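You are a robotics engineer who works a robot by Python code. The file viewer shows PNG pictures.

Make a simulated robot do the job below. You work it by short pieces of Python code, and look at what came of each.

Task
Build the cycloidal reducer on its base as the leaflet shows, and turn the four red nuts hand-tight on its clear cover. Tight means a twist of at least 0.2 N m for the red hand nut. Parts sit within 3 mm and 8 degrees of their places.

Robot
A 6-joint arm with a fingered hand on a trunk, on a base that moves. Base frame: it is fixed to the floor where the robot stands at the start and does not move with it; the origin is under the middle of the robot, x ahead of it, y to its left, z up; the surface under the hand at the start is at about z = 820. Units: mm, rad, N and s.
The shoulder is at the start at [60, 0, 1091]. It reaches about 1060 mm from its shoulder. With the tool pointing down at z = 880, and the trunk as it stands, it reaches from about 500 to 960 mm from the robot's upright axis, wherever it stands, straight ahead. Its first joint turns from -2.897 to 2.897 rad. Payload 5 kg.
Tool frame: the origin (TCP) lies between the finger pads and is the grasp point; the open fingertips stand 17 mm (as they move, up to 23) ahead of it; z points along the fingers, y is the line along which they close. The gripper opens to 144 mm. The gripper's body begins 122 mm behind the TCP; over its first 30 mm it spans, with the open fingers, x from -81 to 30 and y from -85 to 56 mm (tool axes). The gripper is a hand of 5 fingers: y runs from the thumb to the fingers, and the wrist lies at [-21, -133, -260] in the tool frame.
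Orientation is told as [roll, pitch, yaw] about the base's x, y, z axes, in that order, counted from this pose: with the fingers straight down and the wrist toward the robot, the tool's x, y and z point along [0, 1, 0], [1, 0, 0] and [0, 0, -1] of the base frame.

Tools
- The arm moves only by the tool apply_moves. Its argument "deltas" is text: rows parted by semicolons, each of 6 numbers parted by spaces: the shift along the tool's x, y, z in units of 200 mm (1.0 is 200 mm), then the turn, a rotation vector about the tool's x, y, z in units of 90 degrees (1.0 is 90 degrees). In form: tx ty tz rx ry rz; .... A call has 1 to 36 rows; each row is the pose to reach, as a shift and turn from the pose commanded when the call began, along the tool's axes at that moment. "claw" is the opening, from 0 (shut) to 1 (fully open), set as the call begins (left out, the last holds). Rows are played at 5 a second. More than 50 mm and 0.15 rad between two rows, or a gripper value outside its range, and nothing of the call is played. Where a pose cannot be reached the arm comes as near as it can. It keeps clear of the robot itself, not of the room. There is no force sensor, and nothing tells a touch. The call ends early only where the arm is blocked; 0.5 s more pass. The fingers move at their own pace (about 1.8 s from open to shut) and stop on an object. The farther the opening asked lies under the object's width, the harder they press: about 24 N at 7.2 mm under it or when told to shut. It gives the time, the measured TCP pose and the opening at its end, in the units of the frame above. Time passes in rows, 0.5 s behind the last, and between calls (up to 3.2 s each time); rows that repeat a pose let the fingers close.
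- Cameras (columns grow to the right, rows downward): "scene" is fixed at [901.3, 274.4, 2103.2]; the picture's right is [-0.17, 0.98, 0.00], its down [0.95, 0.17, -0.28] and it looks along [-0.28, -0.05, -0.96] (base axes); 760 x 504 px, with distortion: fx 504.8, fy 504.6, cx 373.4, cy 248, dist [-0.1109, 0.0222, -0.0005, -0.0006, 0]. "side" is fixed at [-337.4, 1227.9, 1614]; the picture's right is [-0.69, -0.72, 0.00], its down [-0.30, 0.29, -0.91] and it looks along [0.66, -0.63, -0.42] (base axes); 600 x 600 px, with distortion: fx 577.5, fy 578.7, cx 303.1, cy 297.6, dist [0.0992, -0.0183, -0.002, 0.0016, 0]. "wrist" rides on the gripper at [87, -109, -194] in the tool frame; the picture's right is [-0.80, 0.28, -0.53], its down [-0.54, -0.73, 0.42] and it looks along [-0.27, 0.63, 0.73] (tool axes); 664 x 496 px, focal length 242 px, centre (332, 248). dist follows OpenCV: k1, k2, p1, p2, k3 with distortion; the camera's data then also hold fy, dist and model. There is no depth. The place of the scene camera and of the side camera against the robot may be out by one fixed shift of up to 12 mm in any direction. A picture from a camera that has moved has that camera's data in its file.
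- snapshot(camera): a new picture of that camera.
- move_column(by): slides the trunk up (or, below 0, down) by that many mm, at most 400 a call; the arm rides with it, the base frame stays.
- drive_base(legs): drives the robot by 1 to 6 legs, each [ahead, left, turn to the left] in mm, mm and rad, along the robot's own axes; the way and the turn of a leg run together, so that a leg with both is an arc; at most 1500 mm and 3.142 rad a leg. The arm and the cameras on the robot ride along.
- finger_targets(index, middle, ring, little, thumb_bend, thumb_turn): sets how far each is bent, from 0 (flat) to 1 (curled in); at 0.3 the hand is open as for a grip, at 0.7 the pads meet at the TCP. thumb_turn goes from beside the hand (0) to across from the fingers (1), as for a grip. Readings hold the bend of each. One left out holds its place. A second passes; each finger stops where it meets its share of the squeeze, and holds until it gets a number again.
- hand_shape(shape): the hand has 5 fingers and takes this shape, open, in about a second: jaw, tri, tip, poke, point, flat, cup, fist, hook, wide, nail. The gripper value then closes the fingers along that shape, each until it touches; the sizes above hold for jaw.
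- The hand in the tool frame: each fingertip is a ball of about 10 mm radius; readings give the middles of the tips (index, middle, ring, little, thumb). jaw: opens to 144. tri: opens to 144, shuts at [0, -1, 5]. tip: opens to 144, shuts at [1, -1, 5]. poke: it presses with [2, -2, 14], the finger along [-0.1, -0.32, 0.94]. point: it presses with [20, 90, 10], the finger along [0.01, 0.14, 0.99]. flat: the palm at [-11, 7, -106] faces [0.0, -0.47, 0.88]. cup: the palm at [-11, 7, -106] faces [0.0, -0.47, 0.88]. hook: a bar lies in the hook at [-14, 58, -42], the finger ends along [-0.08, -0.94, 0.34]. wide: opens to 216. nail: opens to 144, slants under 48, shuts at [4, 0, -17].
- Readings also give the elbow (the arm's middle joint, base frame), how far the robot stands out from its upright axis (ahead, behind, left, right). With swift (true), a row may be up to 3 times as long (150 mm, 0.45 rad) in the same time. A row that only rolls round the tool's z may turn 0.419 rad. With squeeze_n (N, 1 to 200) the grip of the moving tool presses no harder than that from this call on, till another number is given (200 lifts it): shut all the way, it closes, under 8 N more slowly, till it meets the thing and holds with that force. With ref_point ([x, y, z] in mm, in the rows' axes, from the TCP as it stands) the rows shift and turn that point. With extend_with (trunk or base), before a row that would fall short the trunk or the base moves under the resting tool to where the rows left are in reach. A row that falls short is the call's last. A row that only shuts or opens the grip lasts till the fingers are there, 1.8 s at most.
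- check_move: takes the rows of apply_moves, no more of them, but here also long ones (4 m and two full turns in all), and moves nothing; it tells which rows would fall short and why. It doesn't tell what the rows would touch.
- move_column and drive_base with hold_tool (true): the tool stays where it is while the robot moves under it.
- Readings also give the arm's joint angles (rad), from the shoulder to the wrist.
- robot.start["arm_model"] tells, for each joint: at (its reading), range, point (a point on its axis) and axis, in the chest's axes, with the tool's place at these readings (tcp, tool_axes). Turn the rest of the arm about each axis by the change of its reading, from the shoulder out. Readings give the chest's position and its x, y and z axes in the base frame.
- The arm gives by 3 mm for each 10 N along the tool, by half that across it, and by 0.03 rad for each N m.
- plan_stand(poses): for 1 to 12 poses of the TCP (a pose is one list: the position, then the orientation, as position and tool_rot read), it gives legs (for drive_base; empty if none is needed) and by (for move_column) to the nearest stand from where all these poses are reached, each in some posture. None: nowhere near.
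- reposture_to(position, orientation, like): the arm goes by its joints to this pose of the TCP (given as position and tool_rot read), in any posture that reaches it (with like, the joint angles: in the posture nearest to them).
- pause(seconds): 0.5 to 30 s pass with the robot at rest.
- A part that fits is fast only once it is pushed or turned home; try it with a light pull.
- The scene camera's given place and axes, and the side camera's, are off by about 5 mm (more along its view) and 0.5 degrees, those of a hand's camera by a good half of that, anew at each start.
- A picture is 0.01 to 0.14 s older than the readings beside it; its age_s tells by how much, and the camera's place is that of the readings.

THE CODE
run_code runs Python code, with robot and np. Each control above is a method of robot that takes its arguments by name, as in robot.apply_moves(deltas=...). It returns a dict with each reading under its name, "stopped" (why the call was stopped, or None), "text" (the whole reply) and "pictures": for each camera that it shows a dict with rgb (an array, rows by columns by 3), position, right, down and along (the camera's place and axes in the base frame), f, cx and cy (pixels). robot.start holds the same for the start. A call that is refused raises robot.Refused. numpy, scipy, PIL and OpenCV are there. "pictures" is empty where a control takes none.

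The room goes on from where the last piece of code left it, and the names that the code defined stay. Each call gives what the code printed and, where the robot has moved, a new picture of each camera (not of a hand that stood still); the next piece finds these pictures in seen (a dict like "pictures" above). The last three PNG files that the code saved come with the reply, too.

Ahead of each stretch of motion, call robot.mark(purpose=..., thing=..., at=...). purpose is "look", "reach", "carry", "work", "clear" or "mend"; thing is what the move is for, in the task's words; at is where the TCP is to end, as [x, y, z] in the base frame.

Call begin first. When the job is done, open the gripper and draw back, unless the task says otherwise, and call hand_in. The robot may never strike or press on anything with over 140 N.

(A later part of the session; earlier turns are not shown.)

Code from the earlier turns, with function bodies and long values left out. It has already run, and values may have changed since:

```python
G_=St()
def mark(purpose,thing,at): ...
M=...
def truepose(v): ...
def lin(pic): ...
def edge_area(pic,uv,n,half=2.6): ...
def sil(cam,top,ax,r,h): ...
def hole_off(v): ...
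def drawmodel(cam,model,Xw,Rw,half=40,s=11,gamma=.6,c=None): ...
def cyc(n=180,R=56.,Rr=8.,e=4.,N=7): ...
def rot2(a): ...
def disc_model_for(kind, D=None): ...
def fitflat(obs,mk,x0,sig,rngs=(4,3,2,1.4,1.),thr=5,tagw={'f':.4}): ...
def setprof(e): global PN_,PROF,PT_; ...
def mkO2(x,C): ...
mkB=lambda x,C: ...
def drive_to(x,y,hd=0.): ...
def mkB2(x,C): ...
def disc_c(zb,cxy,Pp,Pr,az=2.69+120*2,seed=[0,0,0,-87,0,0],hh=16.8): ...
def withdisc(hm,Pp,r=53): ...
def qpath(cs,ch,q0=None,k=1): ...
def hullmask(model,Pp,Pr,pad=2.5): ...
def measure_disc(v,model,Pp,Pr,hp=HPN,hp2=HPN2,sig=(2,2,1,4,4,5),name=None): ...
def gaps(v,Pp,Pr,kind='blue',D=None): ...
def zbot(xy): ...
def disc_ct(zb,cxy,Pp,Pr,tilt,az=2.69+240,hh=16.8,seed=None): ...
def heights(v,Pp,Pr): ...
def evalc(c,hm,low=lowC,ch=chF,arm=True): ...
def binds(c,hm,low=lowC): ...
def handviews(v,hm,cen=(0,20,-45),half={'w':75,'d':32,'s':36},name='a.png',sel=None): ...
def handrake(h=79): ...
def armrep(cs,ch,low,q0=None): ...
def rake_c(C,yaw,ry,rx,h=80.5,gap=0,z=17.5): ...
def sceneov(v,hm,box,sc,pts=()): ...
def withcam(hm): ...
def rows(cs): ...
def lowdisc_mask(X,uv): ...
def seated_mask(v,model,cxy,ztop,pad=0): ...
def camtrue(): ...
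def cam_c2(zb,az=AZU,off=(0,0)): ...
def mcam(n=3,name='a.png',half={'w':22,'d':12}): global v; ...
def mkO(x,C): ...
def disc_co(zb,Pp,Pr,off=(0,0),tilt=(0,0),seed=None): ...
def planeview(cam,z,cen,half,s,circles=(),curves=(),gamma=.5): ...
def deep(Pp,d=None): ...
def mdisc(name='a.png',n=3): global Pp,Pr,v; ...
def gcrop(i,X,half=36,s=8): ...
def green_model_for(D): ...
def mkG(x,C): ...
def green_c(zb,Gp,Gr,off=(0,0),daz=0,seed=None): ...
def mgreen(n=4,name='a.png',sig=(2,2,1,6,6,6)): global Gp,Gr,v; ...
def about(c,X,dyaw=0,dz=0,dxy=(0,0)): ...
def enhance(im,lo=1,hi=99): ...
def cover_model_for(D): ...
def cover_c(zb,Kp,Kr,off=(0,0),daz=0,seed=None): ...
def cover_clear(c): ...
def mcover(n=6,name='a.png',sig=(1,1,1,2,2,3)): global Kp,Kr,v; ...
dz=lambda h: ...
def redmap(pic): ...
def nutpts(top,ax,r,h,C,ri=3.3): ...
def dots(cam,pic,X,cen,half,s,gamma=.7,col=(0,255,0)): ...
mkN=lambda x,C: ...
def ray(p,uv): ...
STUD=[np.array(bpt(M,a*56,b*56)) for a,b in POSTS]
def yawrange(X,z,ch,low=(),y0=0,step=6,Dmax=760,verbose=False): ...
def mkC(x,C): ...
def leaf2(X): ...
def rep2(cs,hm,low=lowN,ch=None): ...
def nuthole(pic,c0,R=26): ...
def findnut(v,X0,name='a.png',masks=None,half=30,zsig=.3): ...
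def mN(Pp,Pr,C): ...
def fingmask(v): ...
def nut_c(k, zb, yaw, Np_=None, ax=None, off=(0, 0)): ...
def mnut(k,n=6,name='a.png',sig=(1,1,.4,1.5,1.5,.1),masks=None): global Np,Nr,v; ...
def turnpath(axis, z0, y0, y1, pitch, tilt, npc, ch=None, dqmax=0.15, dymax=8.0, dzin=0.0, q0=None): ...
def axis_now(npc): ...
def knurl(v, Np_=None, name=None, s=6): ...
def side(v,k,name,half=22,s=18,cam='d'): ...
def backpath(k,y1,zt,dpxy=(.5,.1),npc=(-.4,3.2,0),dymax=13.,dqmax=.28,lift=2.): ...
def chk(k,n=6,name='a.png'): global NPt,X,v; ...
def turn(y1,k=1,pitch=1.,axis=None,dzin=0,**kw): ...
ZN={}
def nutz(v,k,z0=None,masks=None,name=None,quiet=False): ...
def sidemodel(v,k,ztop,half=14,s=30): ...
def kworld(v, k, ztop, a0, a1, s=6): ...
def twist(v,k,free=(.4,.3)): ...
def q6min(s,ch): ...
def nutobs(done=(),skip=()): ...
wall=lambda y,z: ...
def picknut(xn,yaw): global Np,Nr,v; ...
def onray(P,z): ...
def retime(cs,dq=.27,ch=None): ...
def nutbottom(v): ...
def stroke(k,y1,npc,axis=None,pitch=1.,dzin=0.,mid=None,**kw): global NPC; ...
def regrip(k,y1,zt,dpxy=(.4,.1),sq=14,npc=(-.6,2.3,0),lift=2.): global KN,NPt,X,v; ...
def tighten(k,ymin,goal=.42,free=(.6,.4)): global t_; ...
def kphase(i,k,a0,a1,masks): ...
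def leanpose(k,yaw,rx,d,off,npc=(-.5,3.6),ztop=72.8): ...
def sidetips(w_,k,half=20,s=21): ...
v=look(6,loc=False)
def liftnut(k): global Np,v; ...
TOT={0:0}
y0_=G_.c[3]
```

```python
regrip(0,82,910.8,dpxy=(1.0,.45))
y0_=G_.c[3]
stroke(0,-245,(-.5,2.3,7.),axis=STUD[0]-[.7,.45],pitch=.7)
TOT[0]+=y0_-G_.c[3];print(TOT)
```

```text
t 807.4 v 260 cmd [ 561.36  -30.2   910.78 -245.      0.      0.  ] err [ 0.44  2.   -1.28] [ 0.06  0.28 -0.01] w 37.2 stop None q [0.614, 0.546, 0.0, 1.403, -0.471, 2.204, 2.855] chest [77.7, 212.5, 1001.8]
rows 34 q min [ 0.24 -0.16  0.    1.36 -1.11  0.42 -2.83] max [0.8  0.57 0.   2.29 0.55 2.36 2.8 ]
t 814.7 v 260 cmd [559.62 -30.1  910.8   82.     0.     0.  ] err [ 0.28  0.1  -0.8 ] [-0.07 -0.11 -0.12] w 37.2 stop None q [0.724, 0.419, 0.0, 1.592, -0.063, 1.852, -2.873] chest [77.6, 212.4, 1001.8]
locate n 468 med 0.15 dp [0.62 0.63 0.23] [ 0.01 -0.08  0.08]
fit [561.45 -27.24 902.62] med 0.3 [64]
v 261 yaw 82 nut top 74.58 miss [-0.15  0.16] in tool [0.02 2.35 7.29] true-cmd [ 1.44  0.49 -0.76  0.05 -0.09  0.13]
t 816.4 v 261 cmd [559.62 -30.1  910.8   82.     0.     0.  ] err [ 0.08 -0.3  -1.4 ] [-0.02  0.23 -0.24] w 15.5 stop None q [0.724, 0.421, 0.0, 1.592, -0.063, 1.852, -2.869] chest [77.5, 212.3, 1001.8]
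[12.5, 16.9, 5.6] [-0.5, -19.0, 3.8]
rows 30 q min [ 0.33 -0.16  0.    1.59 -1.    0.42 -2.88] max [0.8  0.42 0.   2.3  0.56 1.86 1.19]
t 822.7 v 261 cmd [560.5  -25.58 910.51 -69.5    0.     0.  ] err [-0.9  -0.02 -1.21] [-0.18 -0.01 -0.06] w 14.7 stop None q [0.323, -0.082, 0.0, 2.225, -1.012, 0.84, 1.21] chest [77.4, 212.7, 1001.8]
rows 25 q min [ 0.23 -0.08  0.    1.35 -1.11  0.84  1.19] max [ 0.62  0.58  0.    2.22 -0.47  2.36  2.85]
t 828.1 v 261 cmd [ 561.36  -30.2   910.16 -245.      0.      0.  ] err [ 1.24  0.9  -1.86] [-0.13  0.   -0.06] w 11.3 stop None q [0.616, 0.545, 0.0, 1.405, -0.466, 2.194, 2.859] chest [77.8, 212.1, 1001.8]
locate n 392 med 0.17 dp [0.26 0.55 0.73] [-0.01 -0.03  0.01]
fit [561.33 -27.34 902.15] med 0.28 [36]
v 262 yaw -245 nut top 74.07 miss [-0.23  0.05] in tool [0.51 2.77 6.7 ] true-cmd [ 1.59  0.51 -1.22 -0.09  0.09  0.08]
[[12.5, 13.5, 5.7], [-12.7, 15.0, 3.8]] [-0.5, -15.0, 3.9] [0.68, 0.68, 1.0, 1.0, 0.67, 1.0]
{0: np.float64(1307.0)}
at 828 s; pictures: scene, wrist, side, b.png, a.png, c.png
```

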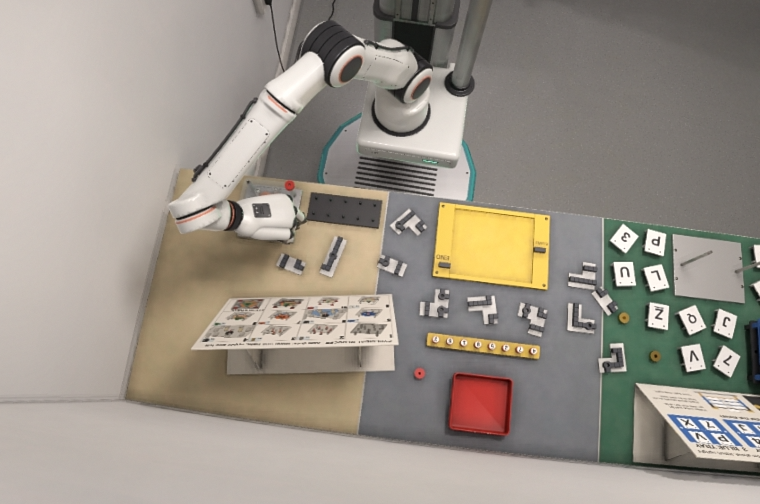

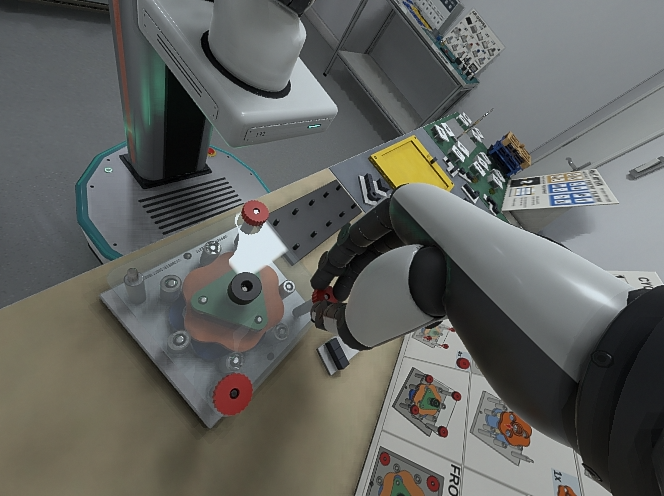

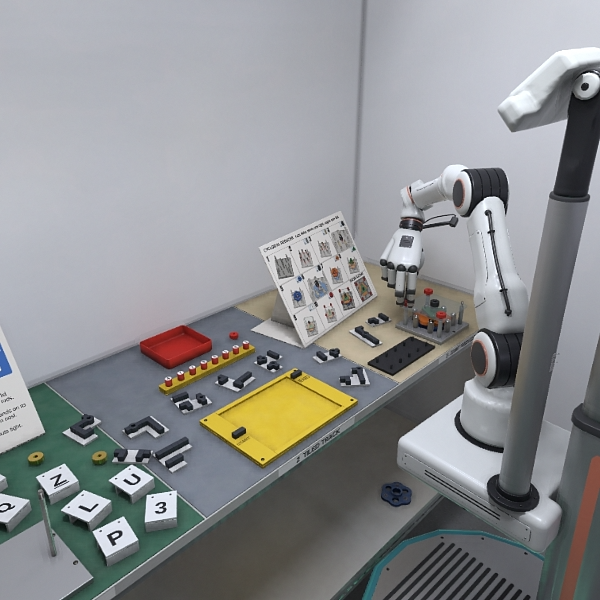

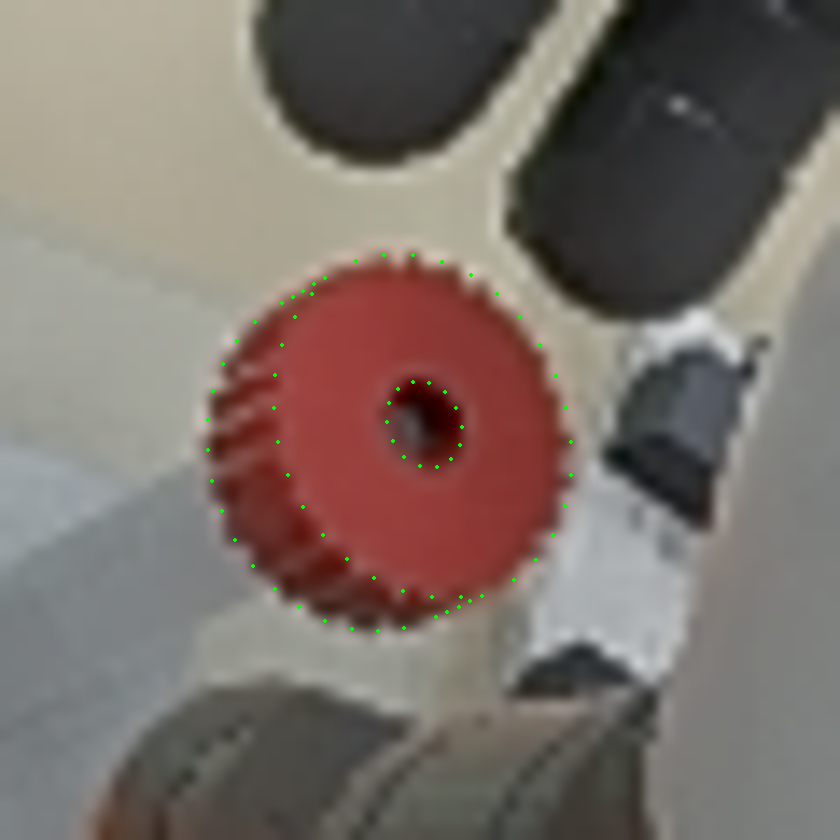

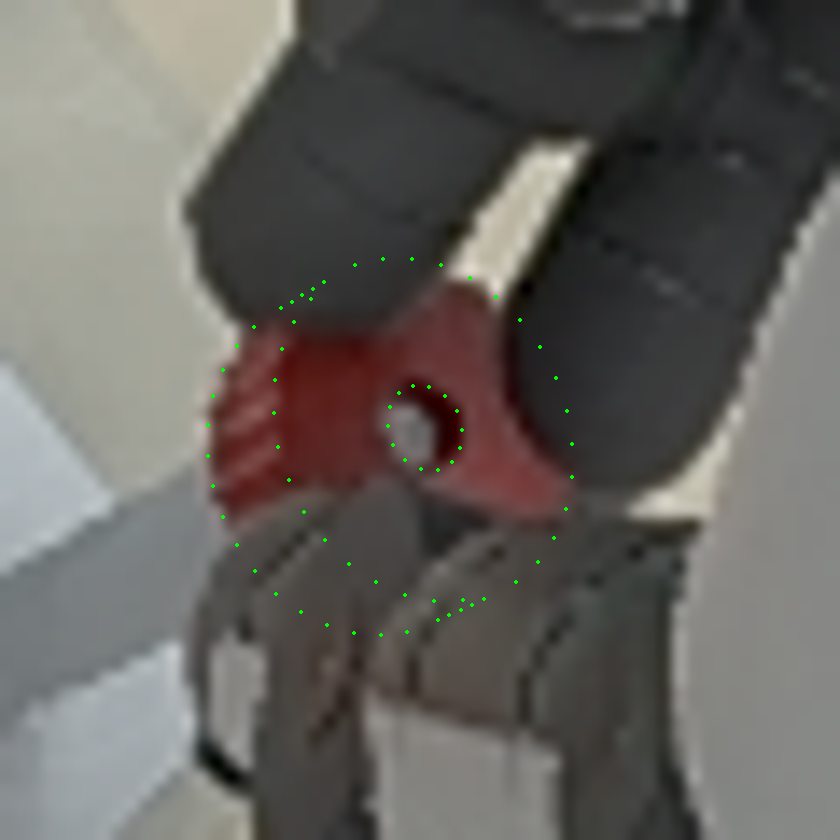

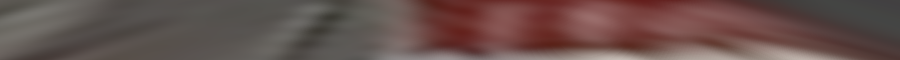

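```python
regrip(0,76,909.8,dpxy=(1.1,.45),sq=24,npc=(-.4,3.2,0))
chk(0);print(truepose(v)[0][2]-M['bz'])
```

```text
t 829.5 v 262 cmd [ 561.36  -30.2   910.16 -245.      0.      0.  ] err [ 0.54  0.4  -0.06] [-0.03 -0.08 -0.06] w 40.2 stop None q [0.616, 0.545, 0.0, 1.407, -0.464, 2.196, 2.857] chest [77.7, 212.5, 1001.8]
rows 33 q min [ 0.24 -0.16  0.    1.36 -1.11  0.42 -2.73] max [0.8  0.57 0.   2.29 0.56 2.36 2.8 ]
t 836.5 v 262 cmd [559.28 -30.92 909.8   76.     0.     0.  ] err [ 0.52  0.62 -1.  ] [-0.1  -0.15 -0.08] w 40.6 stop None q [0.744, 0.391, 0.0, 1.635, 0.009, 1.775, -2.78] chest [77.5, 212.5, 1001.8]
locate n 464 med 0.12 dp [0.34 0.53 0.68] [-0.   -0.07  0.07]
fit [561.58 -27.13 901.5 ] med 0.26 [62]
v 263 yaw 76 nut top 73.67 miss [-0.14  0.18] in tool [0.37 3.02 7.1 ] true-cmd [ 1.72  0.64 -0.86  0.   -0.27  0.07]
t 838.0 v 263 cmd [559.28 -30.92 909.8   76.     0.     0.  ] err [ 0.12  0.82 -1.2 ] [-0.14 -0.08 -0.14] w 15.3 stop None q [0.744, 0.391, 0.0, 1.637, 0.009, 1.775, -2.779] chest [77.6, 212.4, 1001.8]
[11.8, 15.6, 4.5] [0.0, -15.9, 3.0]
locate n 470 med 0.14 dp [0.24 0.35 0.55] [-0.05 -0.03  0.03]
fit [561.72 -27.4  901.4 ] med 0.37 [36]
v 264 yaw 76 nut top 73.48 miss [ 0.04 -0.06] in tool [-0.44  2.89  6.9 ] true-cmd [ 1.17  0.73 -1.24 -0.11 -0.14  0.12]
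[[11.8, 15.6, 4.5], [-12.0, 16.9, 4.8]] [0.0, -15.9, 3.0] [0.68, 0.66, 0.97, 0.98, 0.66, 1.0]
80.38664801587902
at 838 s; pictures: scene, wrist, side, b.png, a.png, c.png
```

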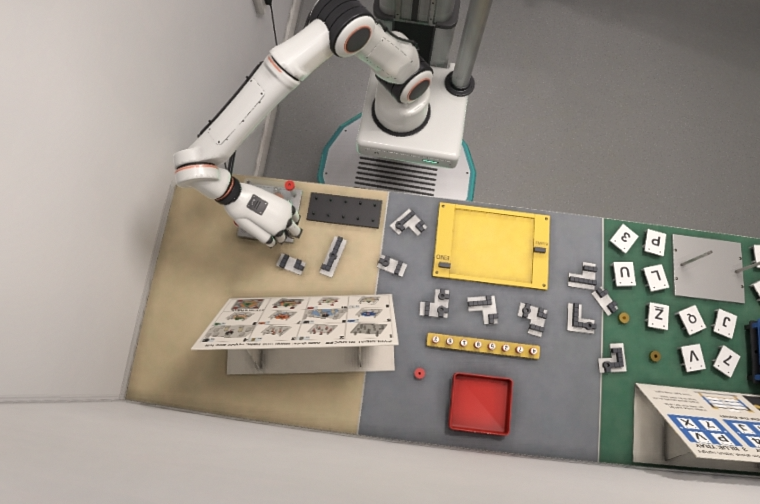

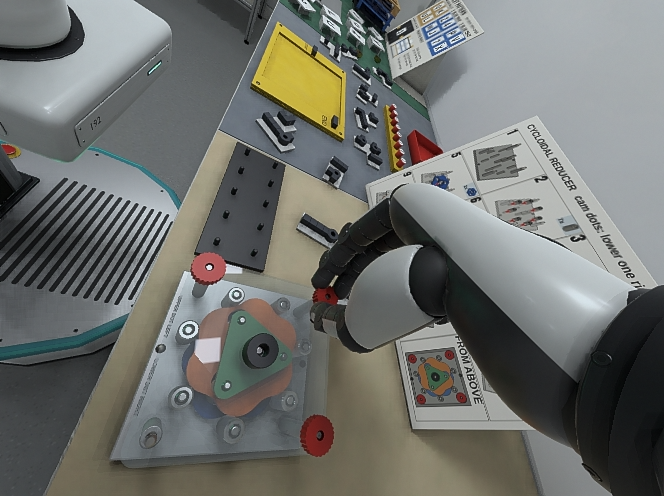

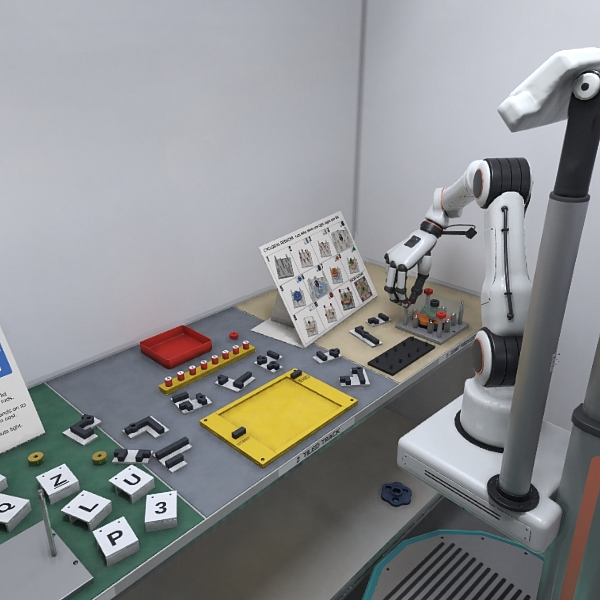

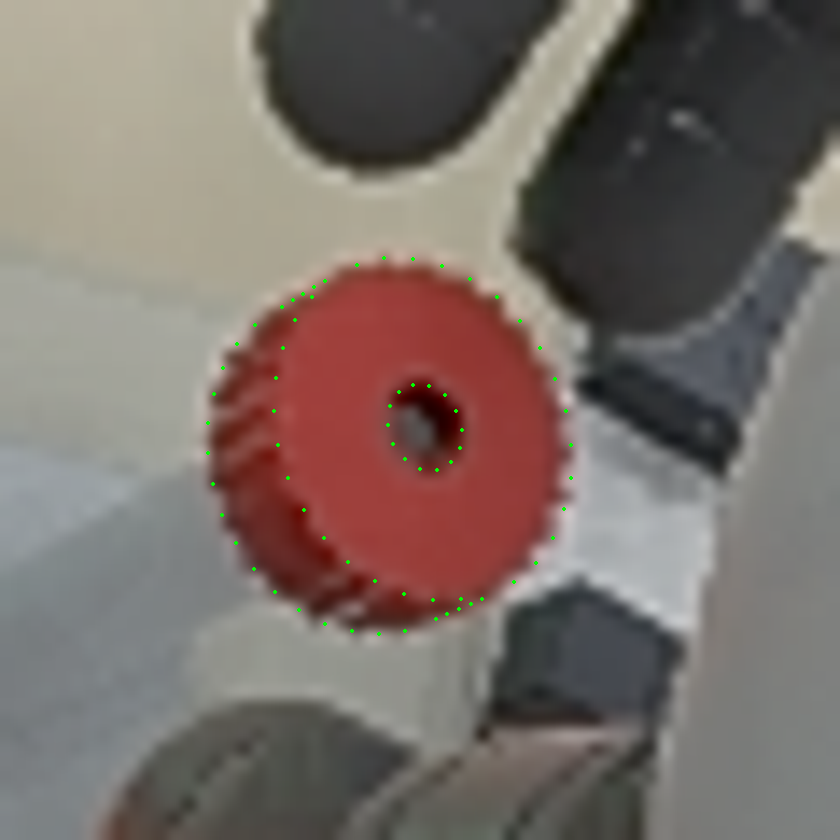

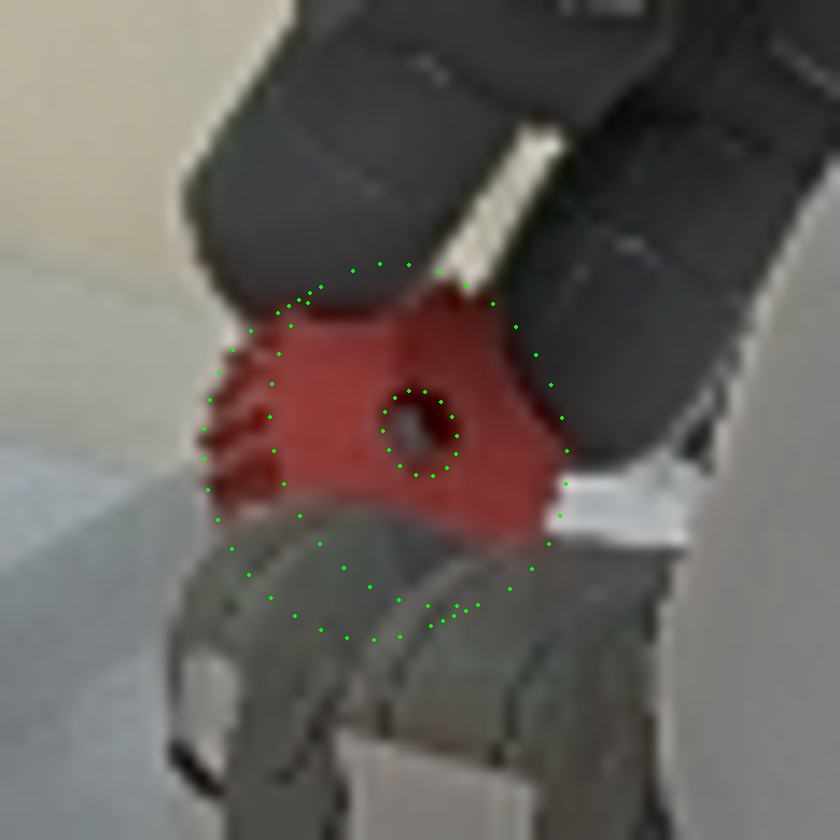

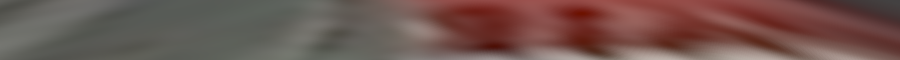

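```python
NPC=np.array([-.4,3.0,7.]);y5=G_.c[3]
mark('work','red nut',G_.c)
turn(-137,k=0,pitch=.5,axis=STUD[0]-[.7,.5]);t_=twist(v,0,(.7,.5));print('total',TOT[0]+y5-G_.c[3],truepose(v)[0][2]-M['bz'])
```

```text
rows 41 q min [ 0.23 -0.16  0.    1.63 -1.11  0.41 -2.78] max [0.8  0.39 0.   2.3  0.56 1.79 1.74]
t 842.6 v 264 cmd [558.48 -26.07 909.65 -31.09   0.     0.  ] err [-1.18  0.77 -1.65] [ 0.03 -0.29 -0.19] w 12.6 stop None q [0.567, -0.155, 0.0, 2.302, -0.056, 0.4, -0.159] chest [77.1, 212.6, 1001.8]
t 846.9 v 264 cmd [ 563.31  -26.2   909.5  -137.      0.      0.  ] err [ 0.39  1.8  -1.3 ] [-0.04  0.04  0.12] w 11.8 stop None q [0.253, 0.309, 0.0, 1.754, -1.089, 1.78, 1.747] chest [77.8, 212.8, 1001.8]
locate n 250 med 0.12 dp [-0.23 -0.07  0.71] [0.02 0.01 0.16]
fit [561.56 -27.62 901.75] med 0.45 [25]
v 265 yaw -137 nut top 73.57 miss [ 0.02 -0.17] in tool [0.21 4.59 6.56] true-cmd [ 1.45  1.88 -1.2   0.23  0.06 -0.01]
[[12.3, 15.3, 4.7], [-13.4, 13.6, 4.1]] [1.1, -13.0, 2.9] [0.68, 0.68, 1.0, 1.0, 0.67, 1.0]
lag 0.23 deg -> 0.14 Nm at TCP, side force [-4. -8.] net clockwise twist on the nut 0.15
total 1520.0 80.13696353704711
at 847 s; pictures: scene, wrist, side, a.png, c.png
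```

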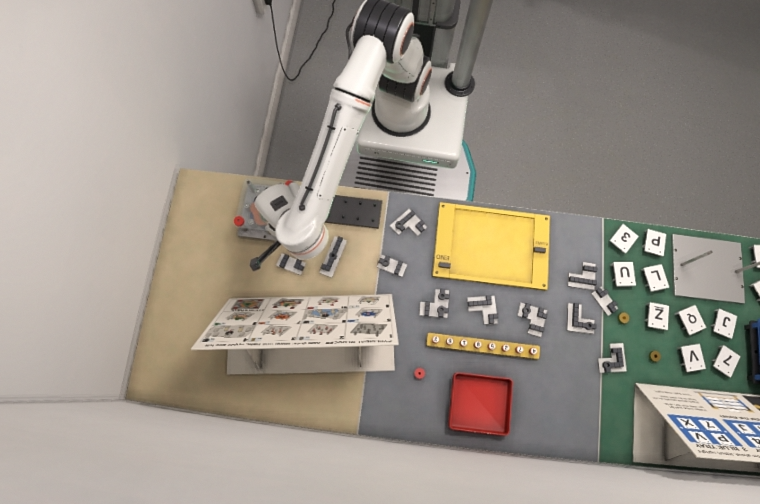

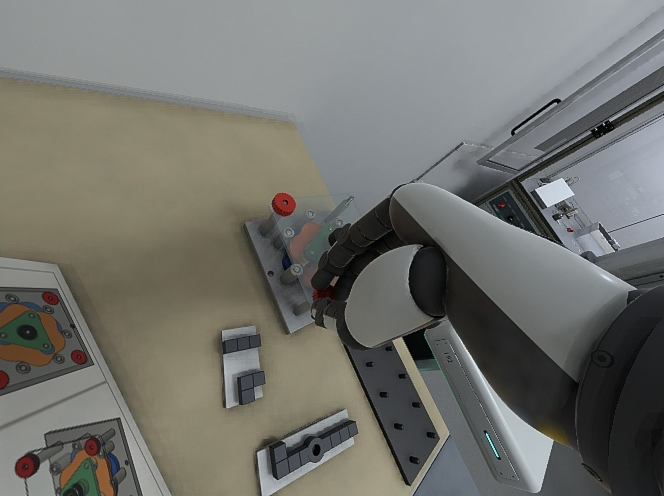

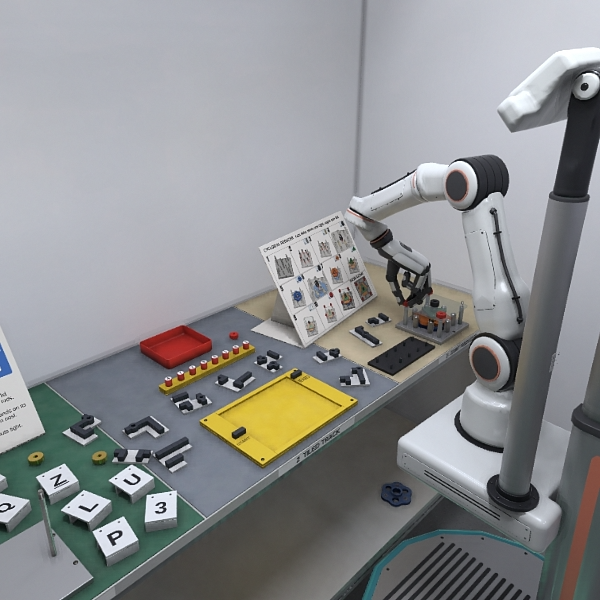

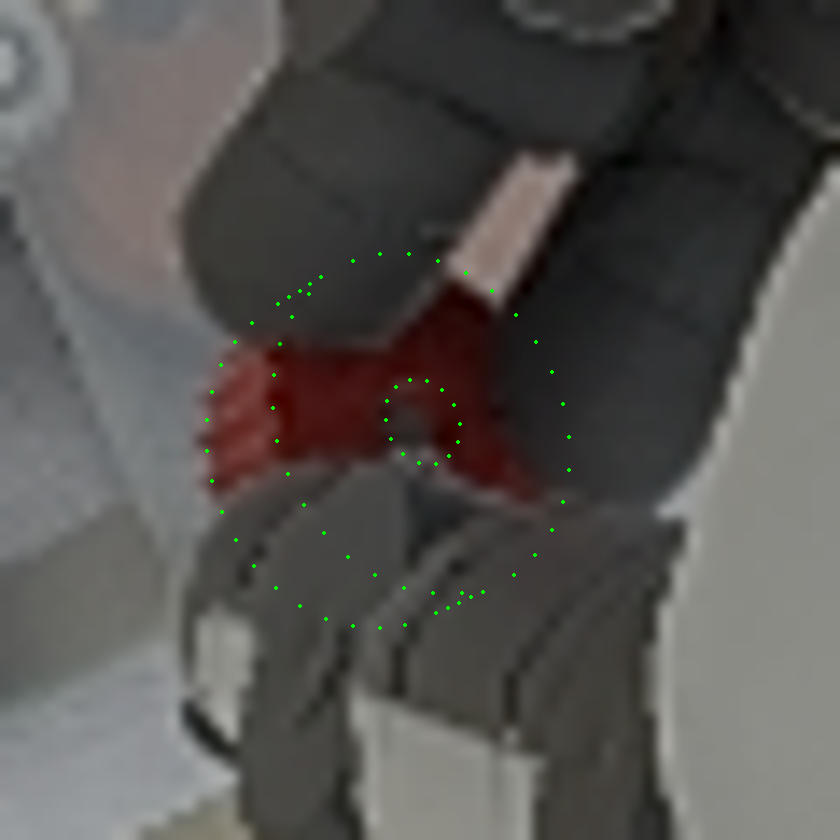

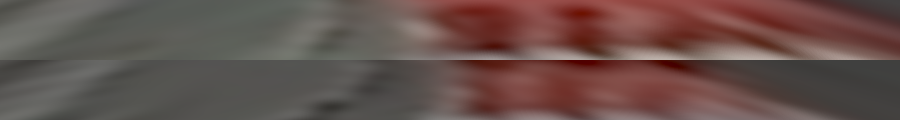

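```python
NPC=np.array([-.2,3.8,7.])
turn(-161,k=0,pitch=.5);t_=twist(v,0,(.7,.5));print('total',TOT[0]+y5-G_.c[3],truepose(v)[0][2]-M['bz'])
```

```text
rows 7 q min [ 0.26  0.31  0.    1.57 -1.09  1.79  1.74] max [ 0.31  0.43  0.    1.75 -1.07  2.06  1.87]
t 848.7 v 265 cmd [ 564.05  -27.6   909.47 -161.      0.      0.  ] err [ 0.45  1.2  -1.17] [-0.22  0.11  0.11] w 11.2 stop None q [0.311, 0.438, 0.0, 1.571, -1.065, 2.054, 1.873] chest [77.9, 212.7, 1001.8]
locate n 253 med 0.12 dp [0.03 0.5  0.47] [-0.01 -0.02  0.06]
fit [561.69 -27.17 900.93] med 0.58 [30]
v 266 yaw -161 nut top 72.68 miss [0.1  0.31] in tool [-0.23  4.51  7.42] true-cmd [ 1.94  1.73 -1.21  0.16  0.1  -0.17]
[[12.3, 15.3, 4.7], [-13.4, 15.0, 4.3]] [-0.5, -13.6, 2.7] [0.68, 0.68, 1.0, 1.0, 0.67, 1.0]
lag 0.16 deg -> 0.09 Nm at TCP, side force [-7. -7.] net clockwise twist on the nut 0.11
total 1544.0 80.09265974940081
at 849 s; pictures: scene, wrist, side, a.png, c.png
```

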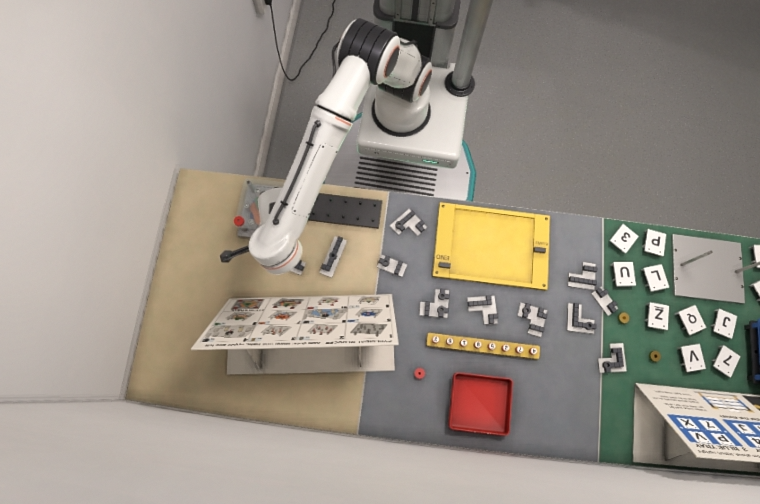

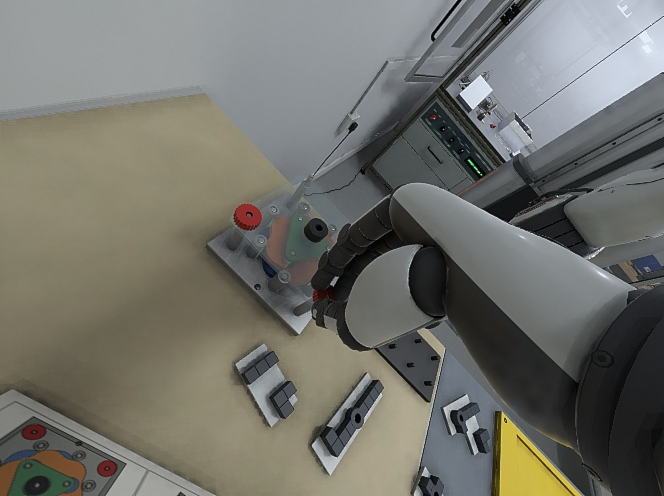

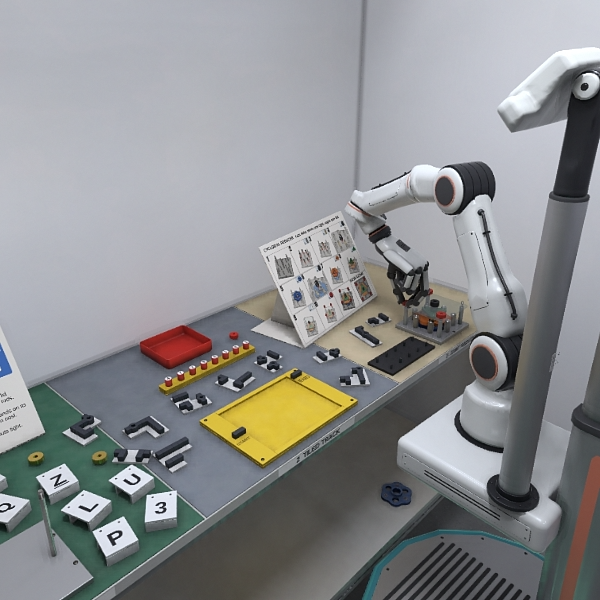

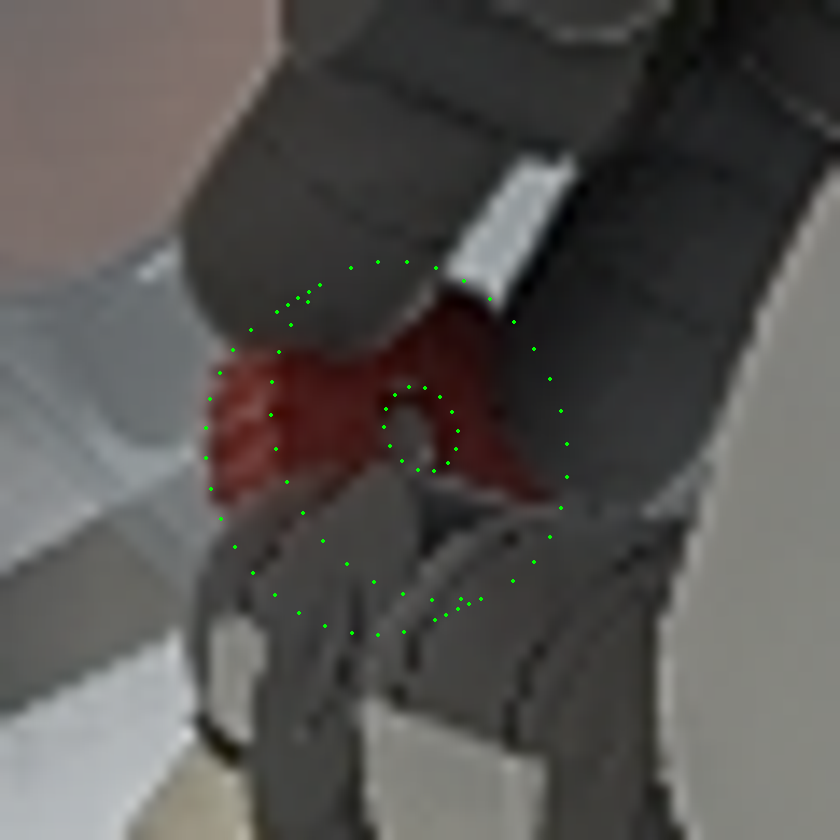

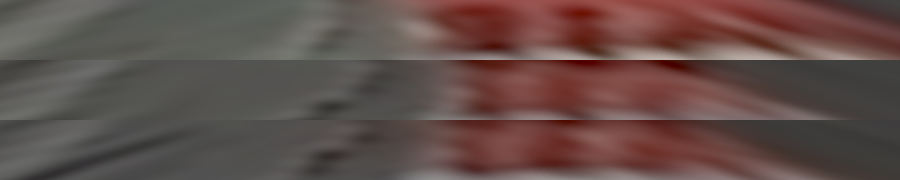

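```python
turn(-181,k=0,pitch=.5);t_=twist(v,0,(.7,.5));print('total',TOT[0]+y5-G_.c[3],truepose(v)[0][2]-M['bz'])
```

```text
rows 6 q min [ 0.31  0.43  0.    1.45 -1.07  2.06  1.87] max [ 0.38  0.51  0.    1.57 -1.02  2.24  2.  ]
t 850.3 v 266 cmd [ 564.19  -28.92  909.44 -181.      0.      0.  ] err [ 0.61  1.52 -1.34] [-0.17  0.17  0.28] w 11.0 stop None q [0.375, 0.518, 0.0, 1.449, -1.021, 2.236, 2.005] chest [77.8, 212.6, 1001.8]
locate n 281 med 0.15 dp [0.59 0.3  0.25] [-0.02 -0.01 -0.03]
fit [561.72 -27.21 900.57] med 0.29 [32]
v 267 yaw -181 nut top 72.42 miss [0.19 0.24] in tool [-0.4   4.04  7.35] true-cmd [ 1.6   1.27 -1.52  0.2   0.23 -0.21]
[[12.0, 12.7, 5.0], [-12.5, 15.2, 5.7]] [-1.6, -13.0, 3.3] [0.69, 0.68, 1.0, 1.0, 0.67, 1.0]
lag 0.20 deg -> 0.11 Nm at TCP, side force [-5. -4.] net clockwise twist on the nut 0.13
total 1564.0 79.75600553568484
at 850 s; pictures: scene, wrist, side, a.png, c.png
```

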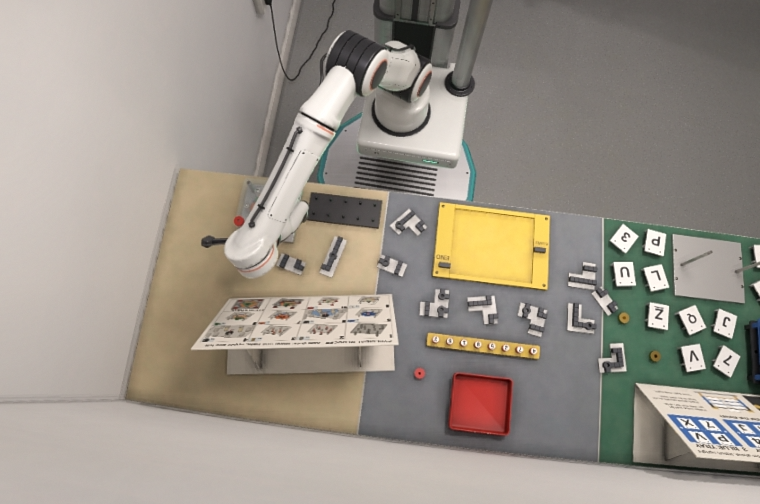

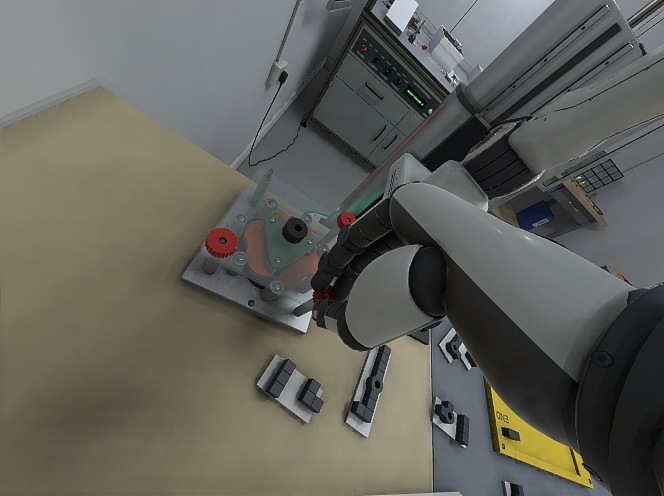

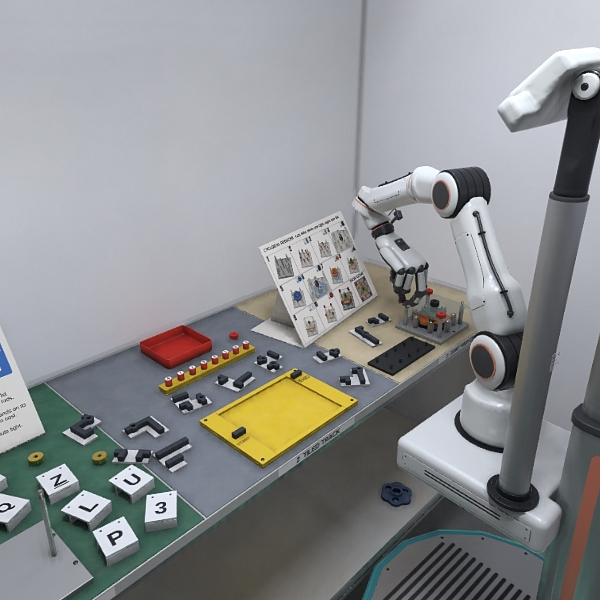

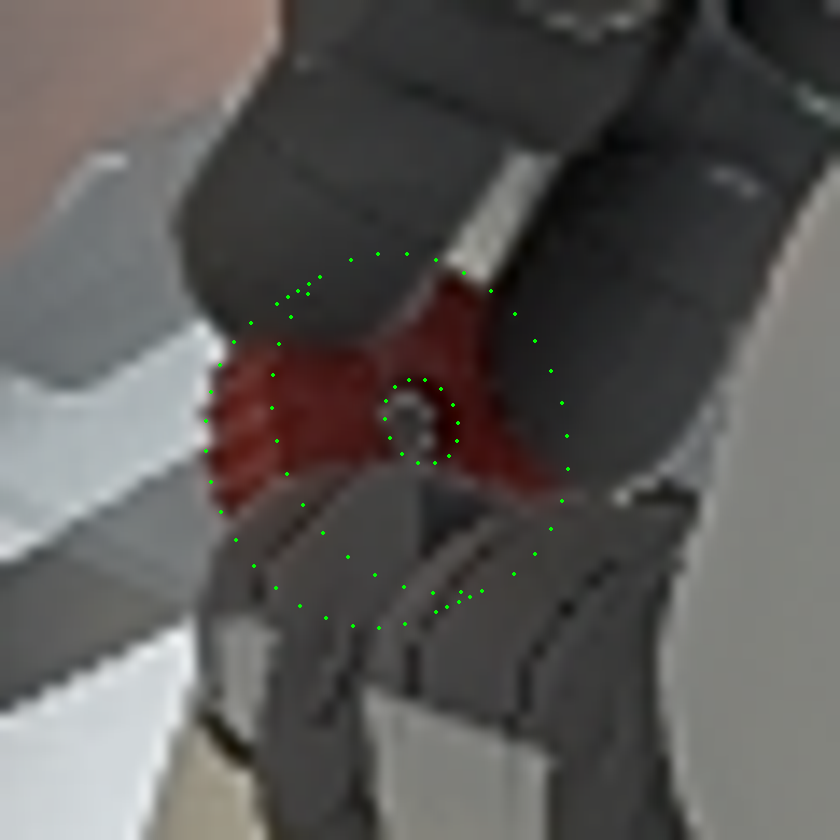

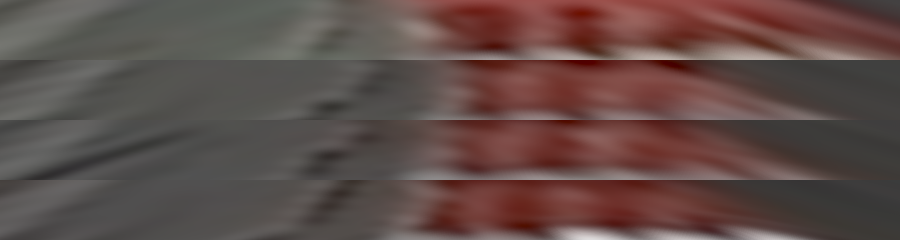

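```python
turn(-195,k=0,pitch=0.);t_=twist(v,0,(.7,.5));print('total',TOT[0]+y5-G_.c[3],truepose(v)[0][2]-M['bz'])
```

```text
rows 5 q min [ 0.38  0.52  0.    1.39 -1.02  2.24  2.  ] max [ 0.43  0.55  0.    1.45 -0.96  2.33  2.12]
t 851.7 v 267 cmd [ 564.01  -29.83  909.44 -195.      0.      0.  ] err [ 1.09  0.93 -0.74] [-0.3   0.2   0.47] w 11.3 stop None q [0.424, 0.557, 0.0, 1.388, -0.965, 2.32, 2.124] chest [77.8, 212.5, 1001.8]
locate n 331 med 0.16 dp [-0.55  0.59 -0.16] [0.   0.01 0.13]
fit [561.18 -27.5  901.01] med 0.46 [32]
v 268 yaw -195 nut top 73.10 miss [-0.24 -0.19] in tool [0.16 4.42 6.88] true-cmd [ 1.65  1.26 -1.32  0.62  0.29 -0.18]
[[12.7, 12.9, 4.4], [-12.5, 15.2, 5.7]] [-1.6, -13.0, 3.3] [0.69, 0.68, 1.0, 1.0, 0.67, 1.0]
lag 0.62 deg -> 0.36 Nm at TCP, side force [-5. -4.] net clockwise twist on the nut 0.38
total 1578.0 79.95867291468392
at 852 s; pictures: scene, wrist, side, a.png, c.png
```

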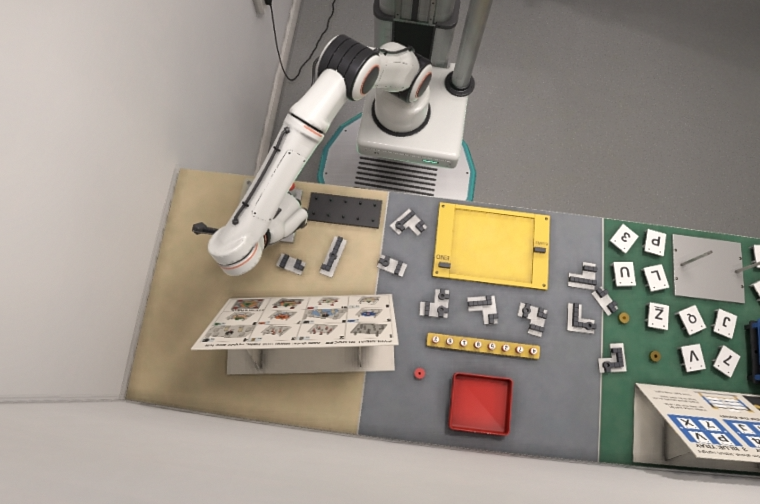

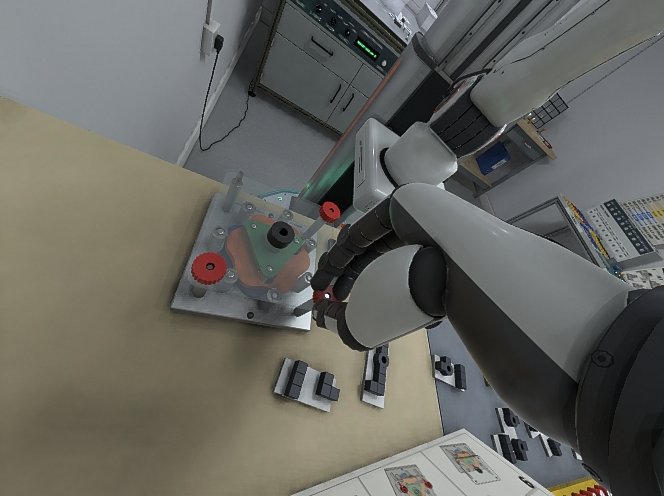

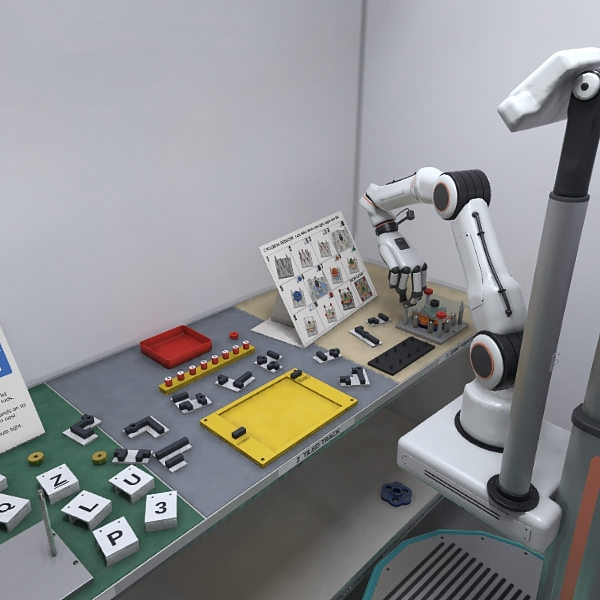

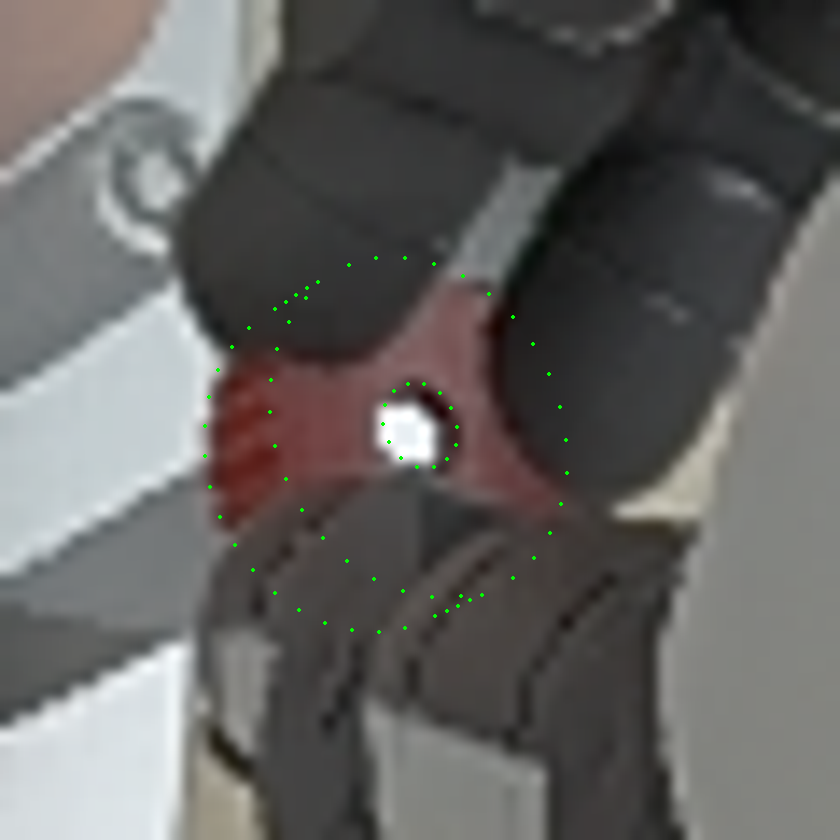

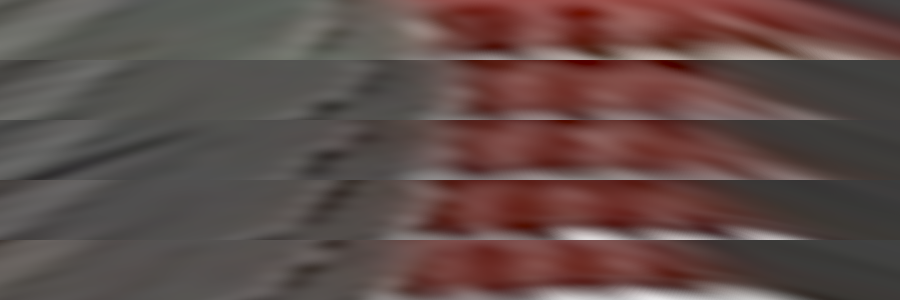

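```python
turn(-202,k=0,pitch=0.);t_=twist(v,0,(.7,.5));print('total',TOT[0]+y5-G_.c[3],truepose(v)[0][2]-M['bz'])
```

```text
rows 3 q min [ 0.43  0.55  0.    1.37 -0.96  2.33  2.12] max [ 0.46  0.57  0.    1.39 -0.92  2.35  2.2 ]
t 852.7 v 268 cmd [ 563.84  -30.26  909.44 -202.      0.      0.  ] err [ 0.96  0.96 -0.74] [-0.14  0.12  0.42] w 11.2 stop None q [0.452, 0.567, 0.0, 1.37, -0.916, 2.339, 2.203] chest [77.9, 212.4, 1001.8]
locate n 331 med 0.18 dp [-0.33  0.38 -0.65] [-0.    0.01  0.09]
fit [561.73 -27.33 901.03] med 0.52 [31]
v 269 yaw -202 nut top 72.88 miss [0.19 0.12] in tool [-0.21  4.03  7.14] true-cmd [ 1.58  1.27 -1.26  0.5   0.18  0.03]
[[12.7, 12.9, 4.4], [-12.5, 15.2, 5.7]] [0.2, -13.0, 2.5] [0.69, 0.68, 1.0, 1.0, 0.67, 1.0]
lag 0.50 deg -> 0.29 Nm at TCP, side force [-5. -4.] net clockwise twist on the nut 0.32
total 1585.0 80.01689477527498
at 853 s; pictures: scene, wrist, side, a.png, c.png
```

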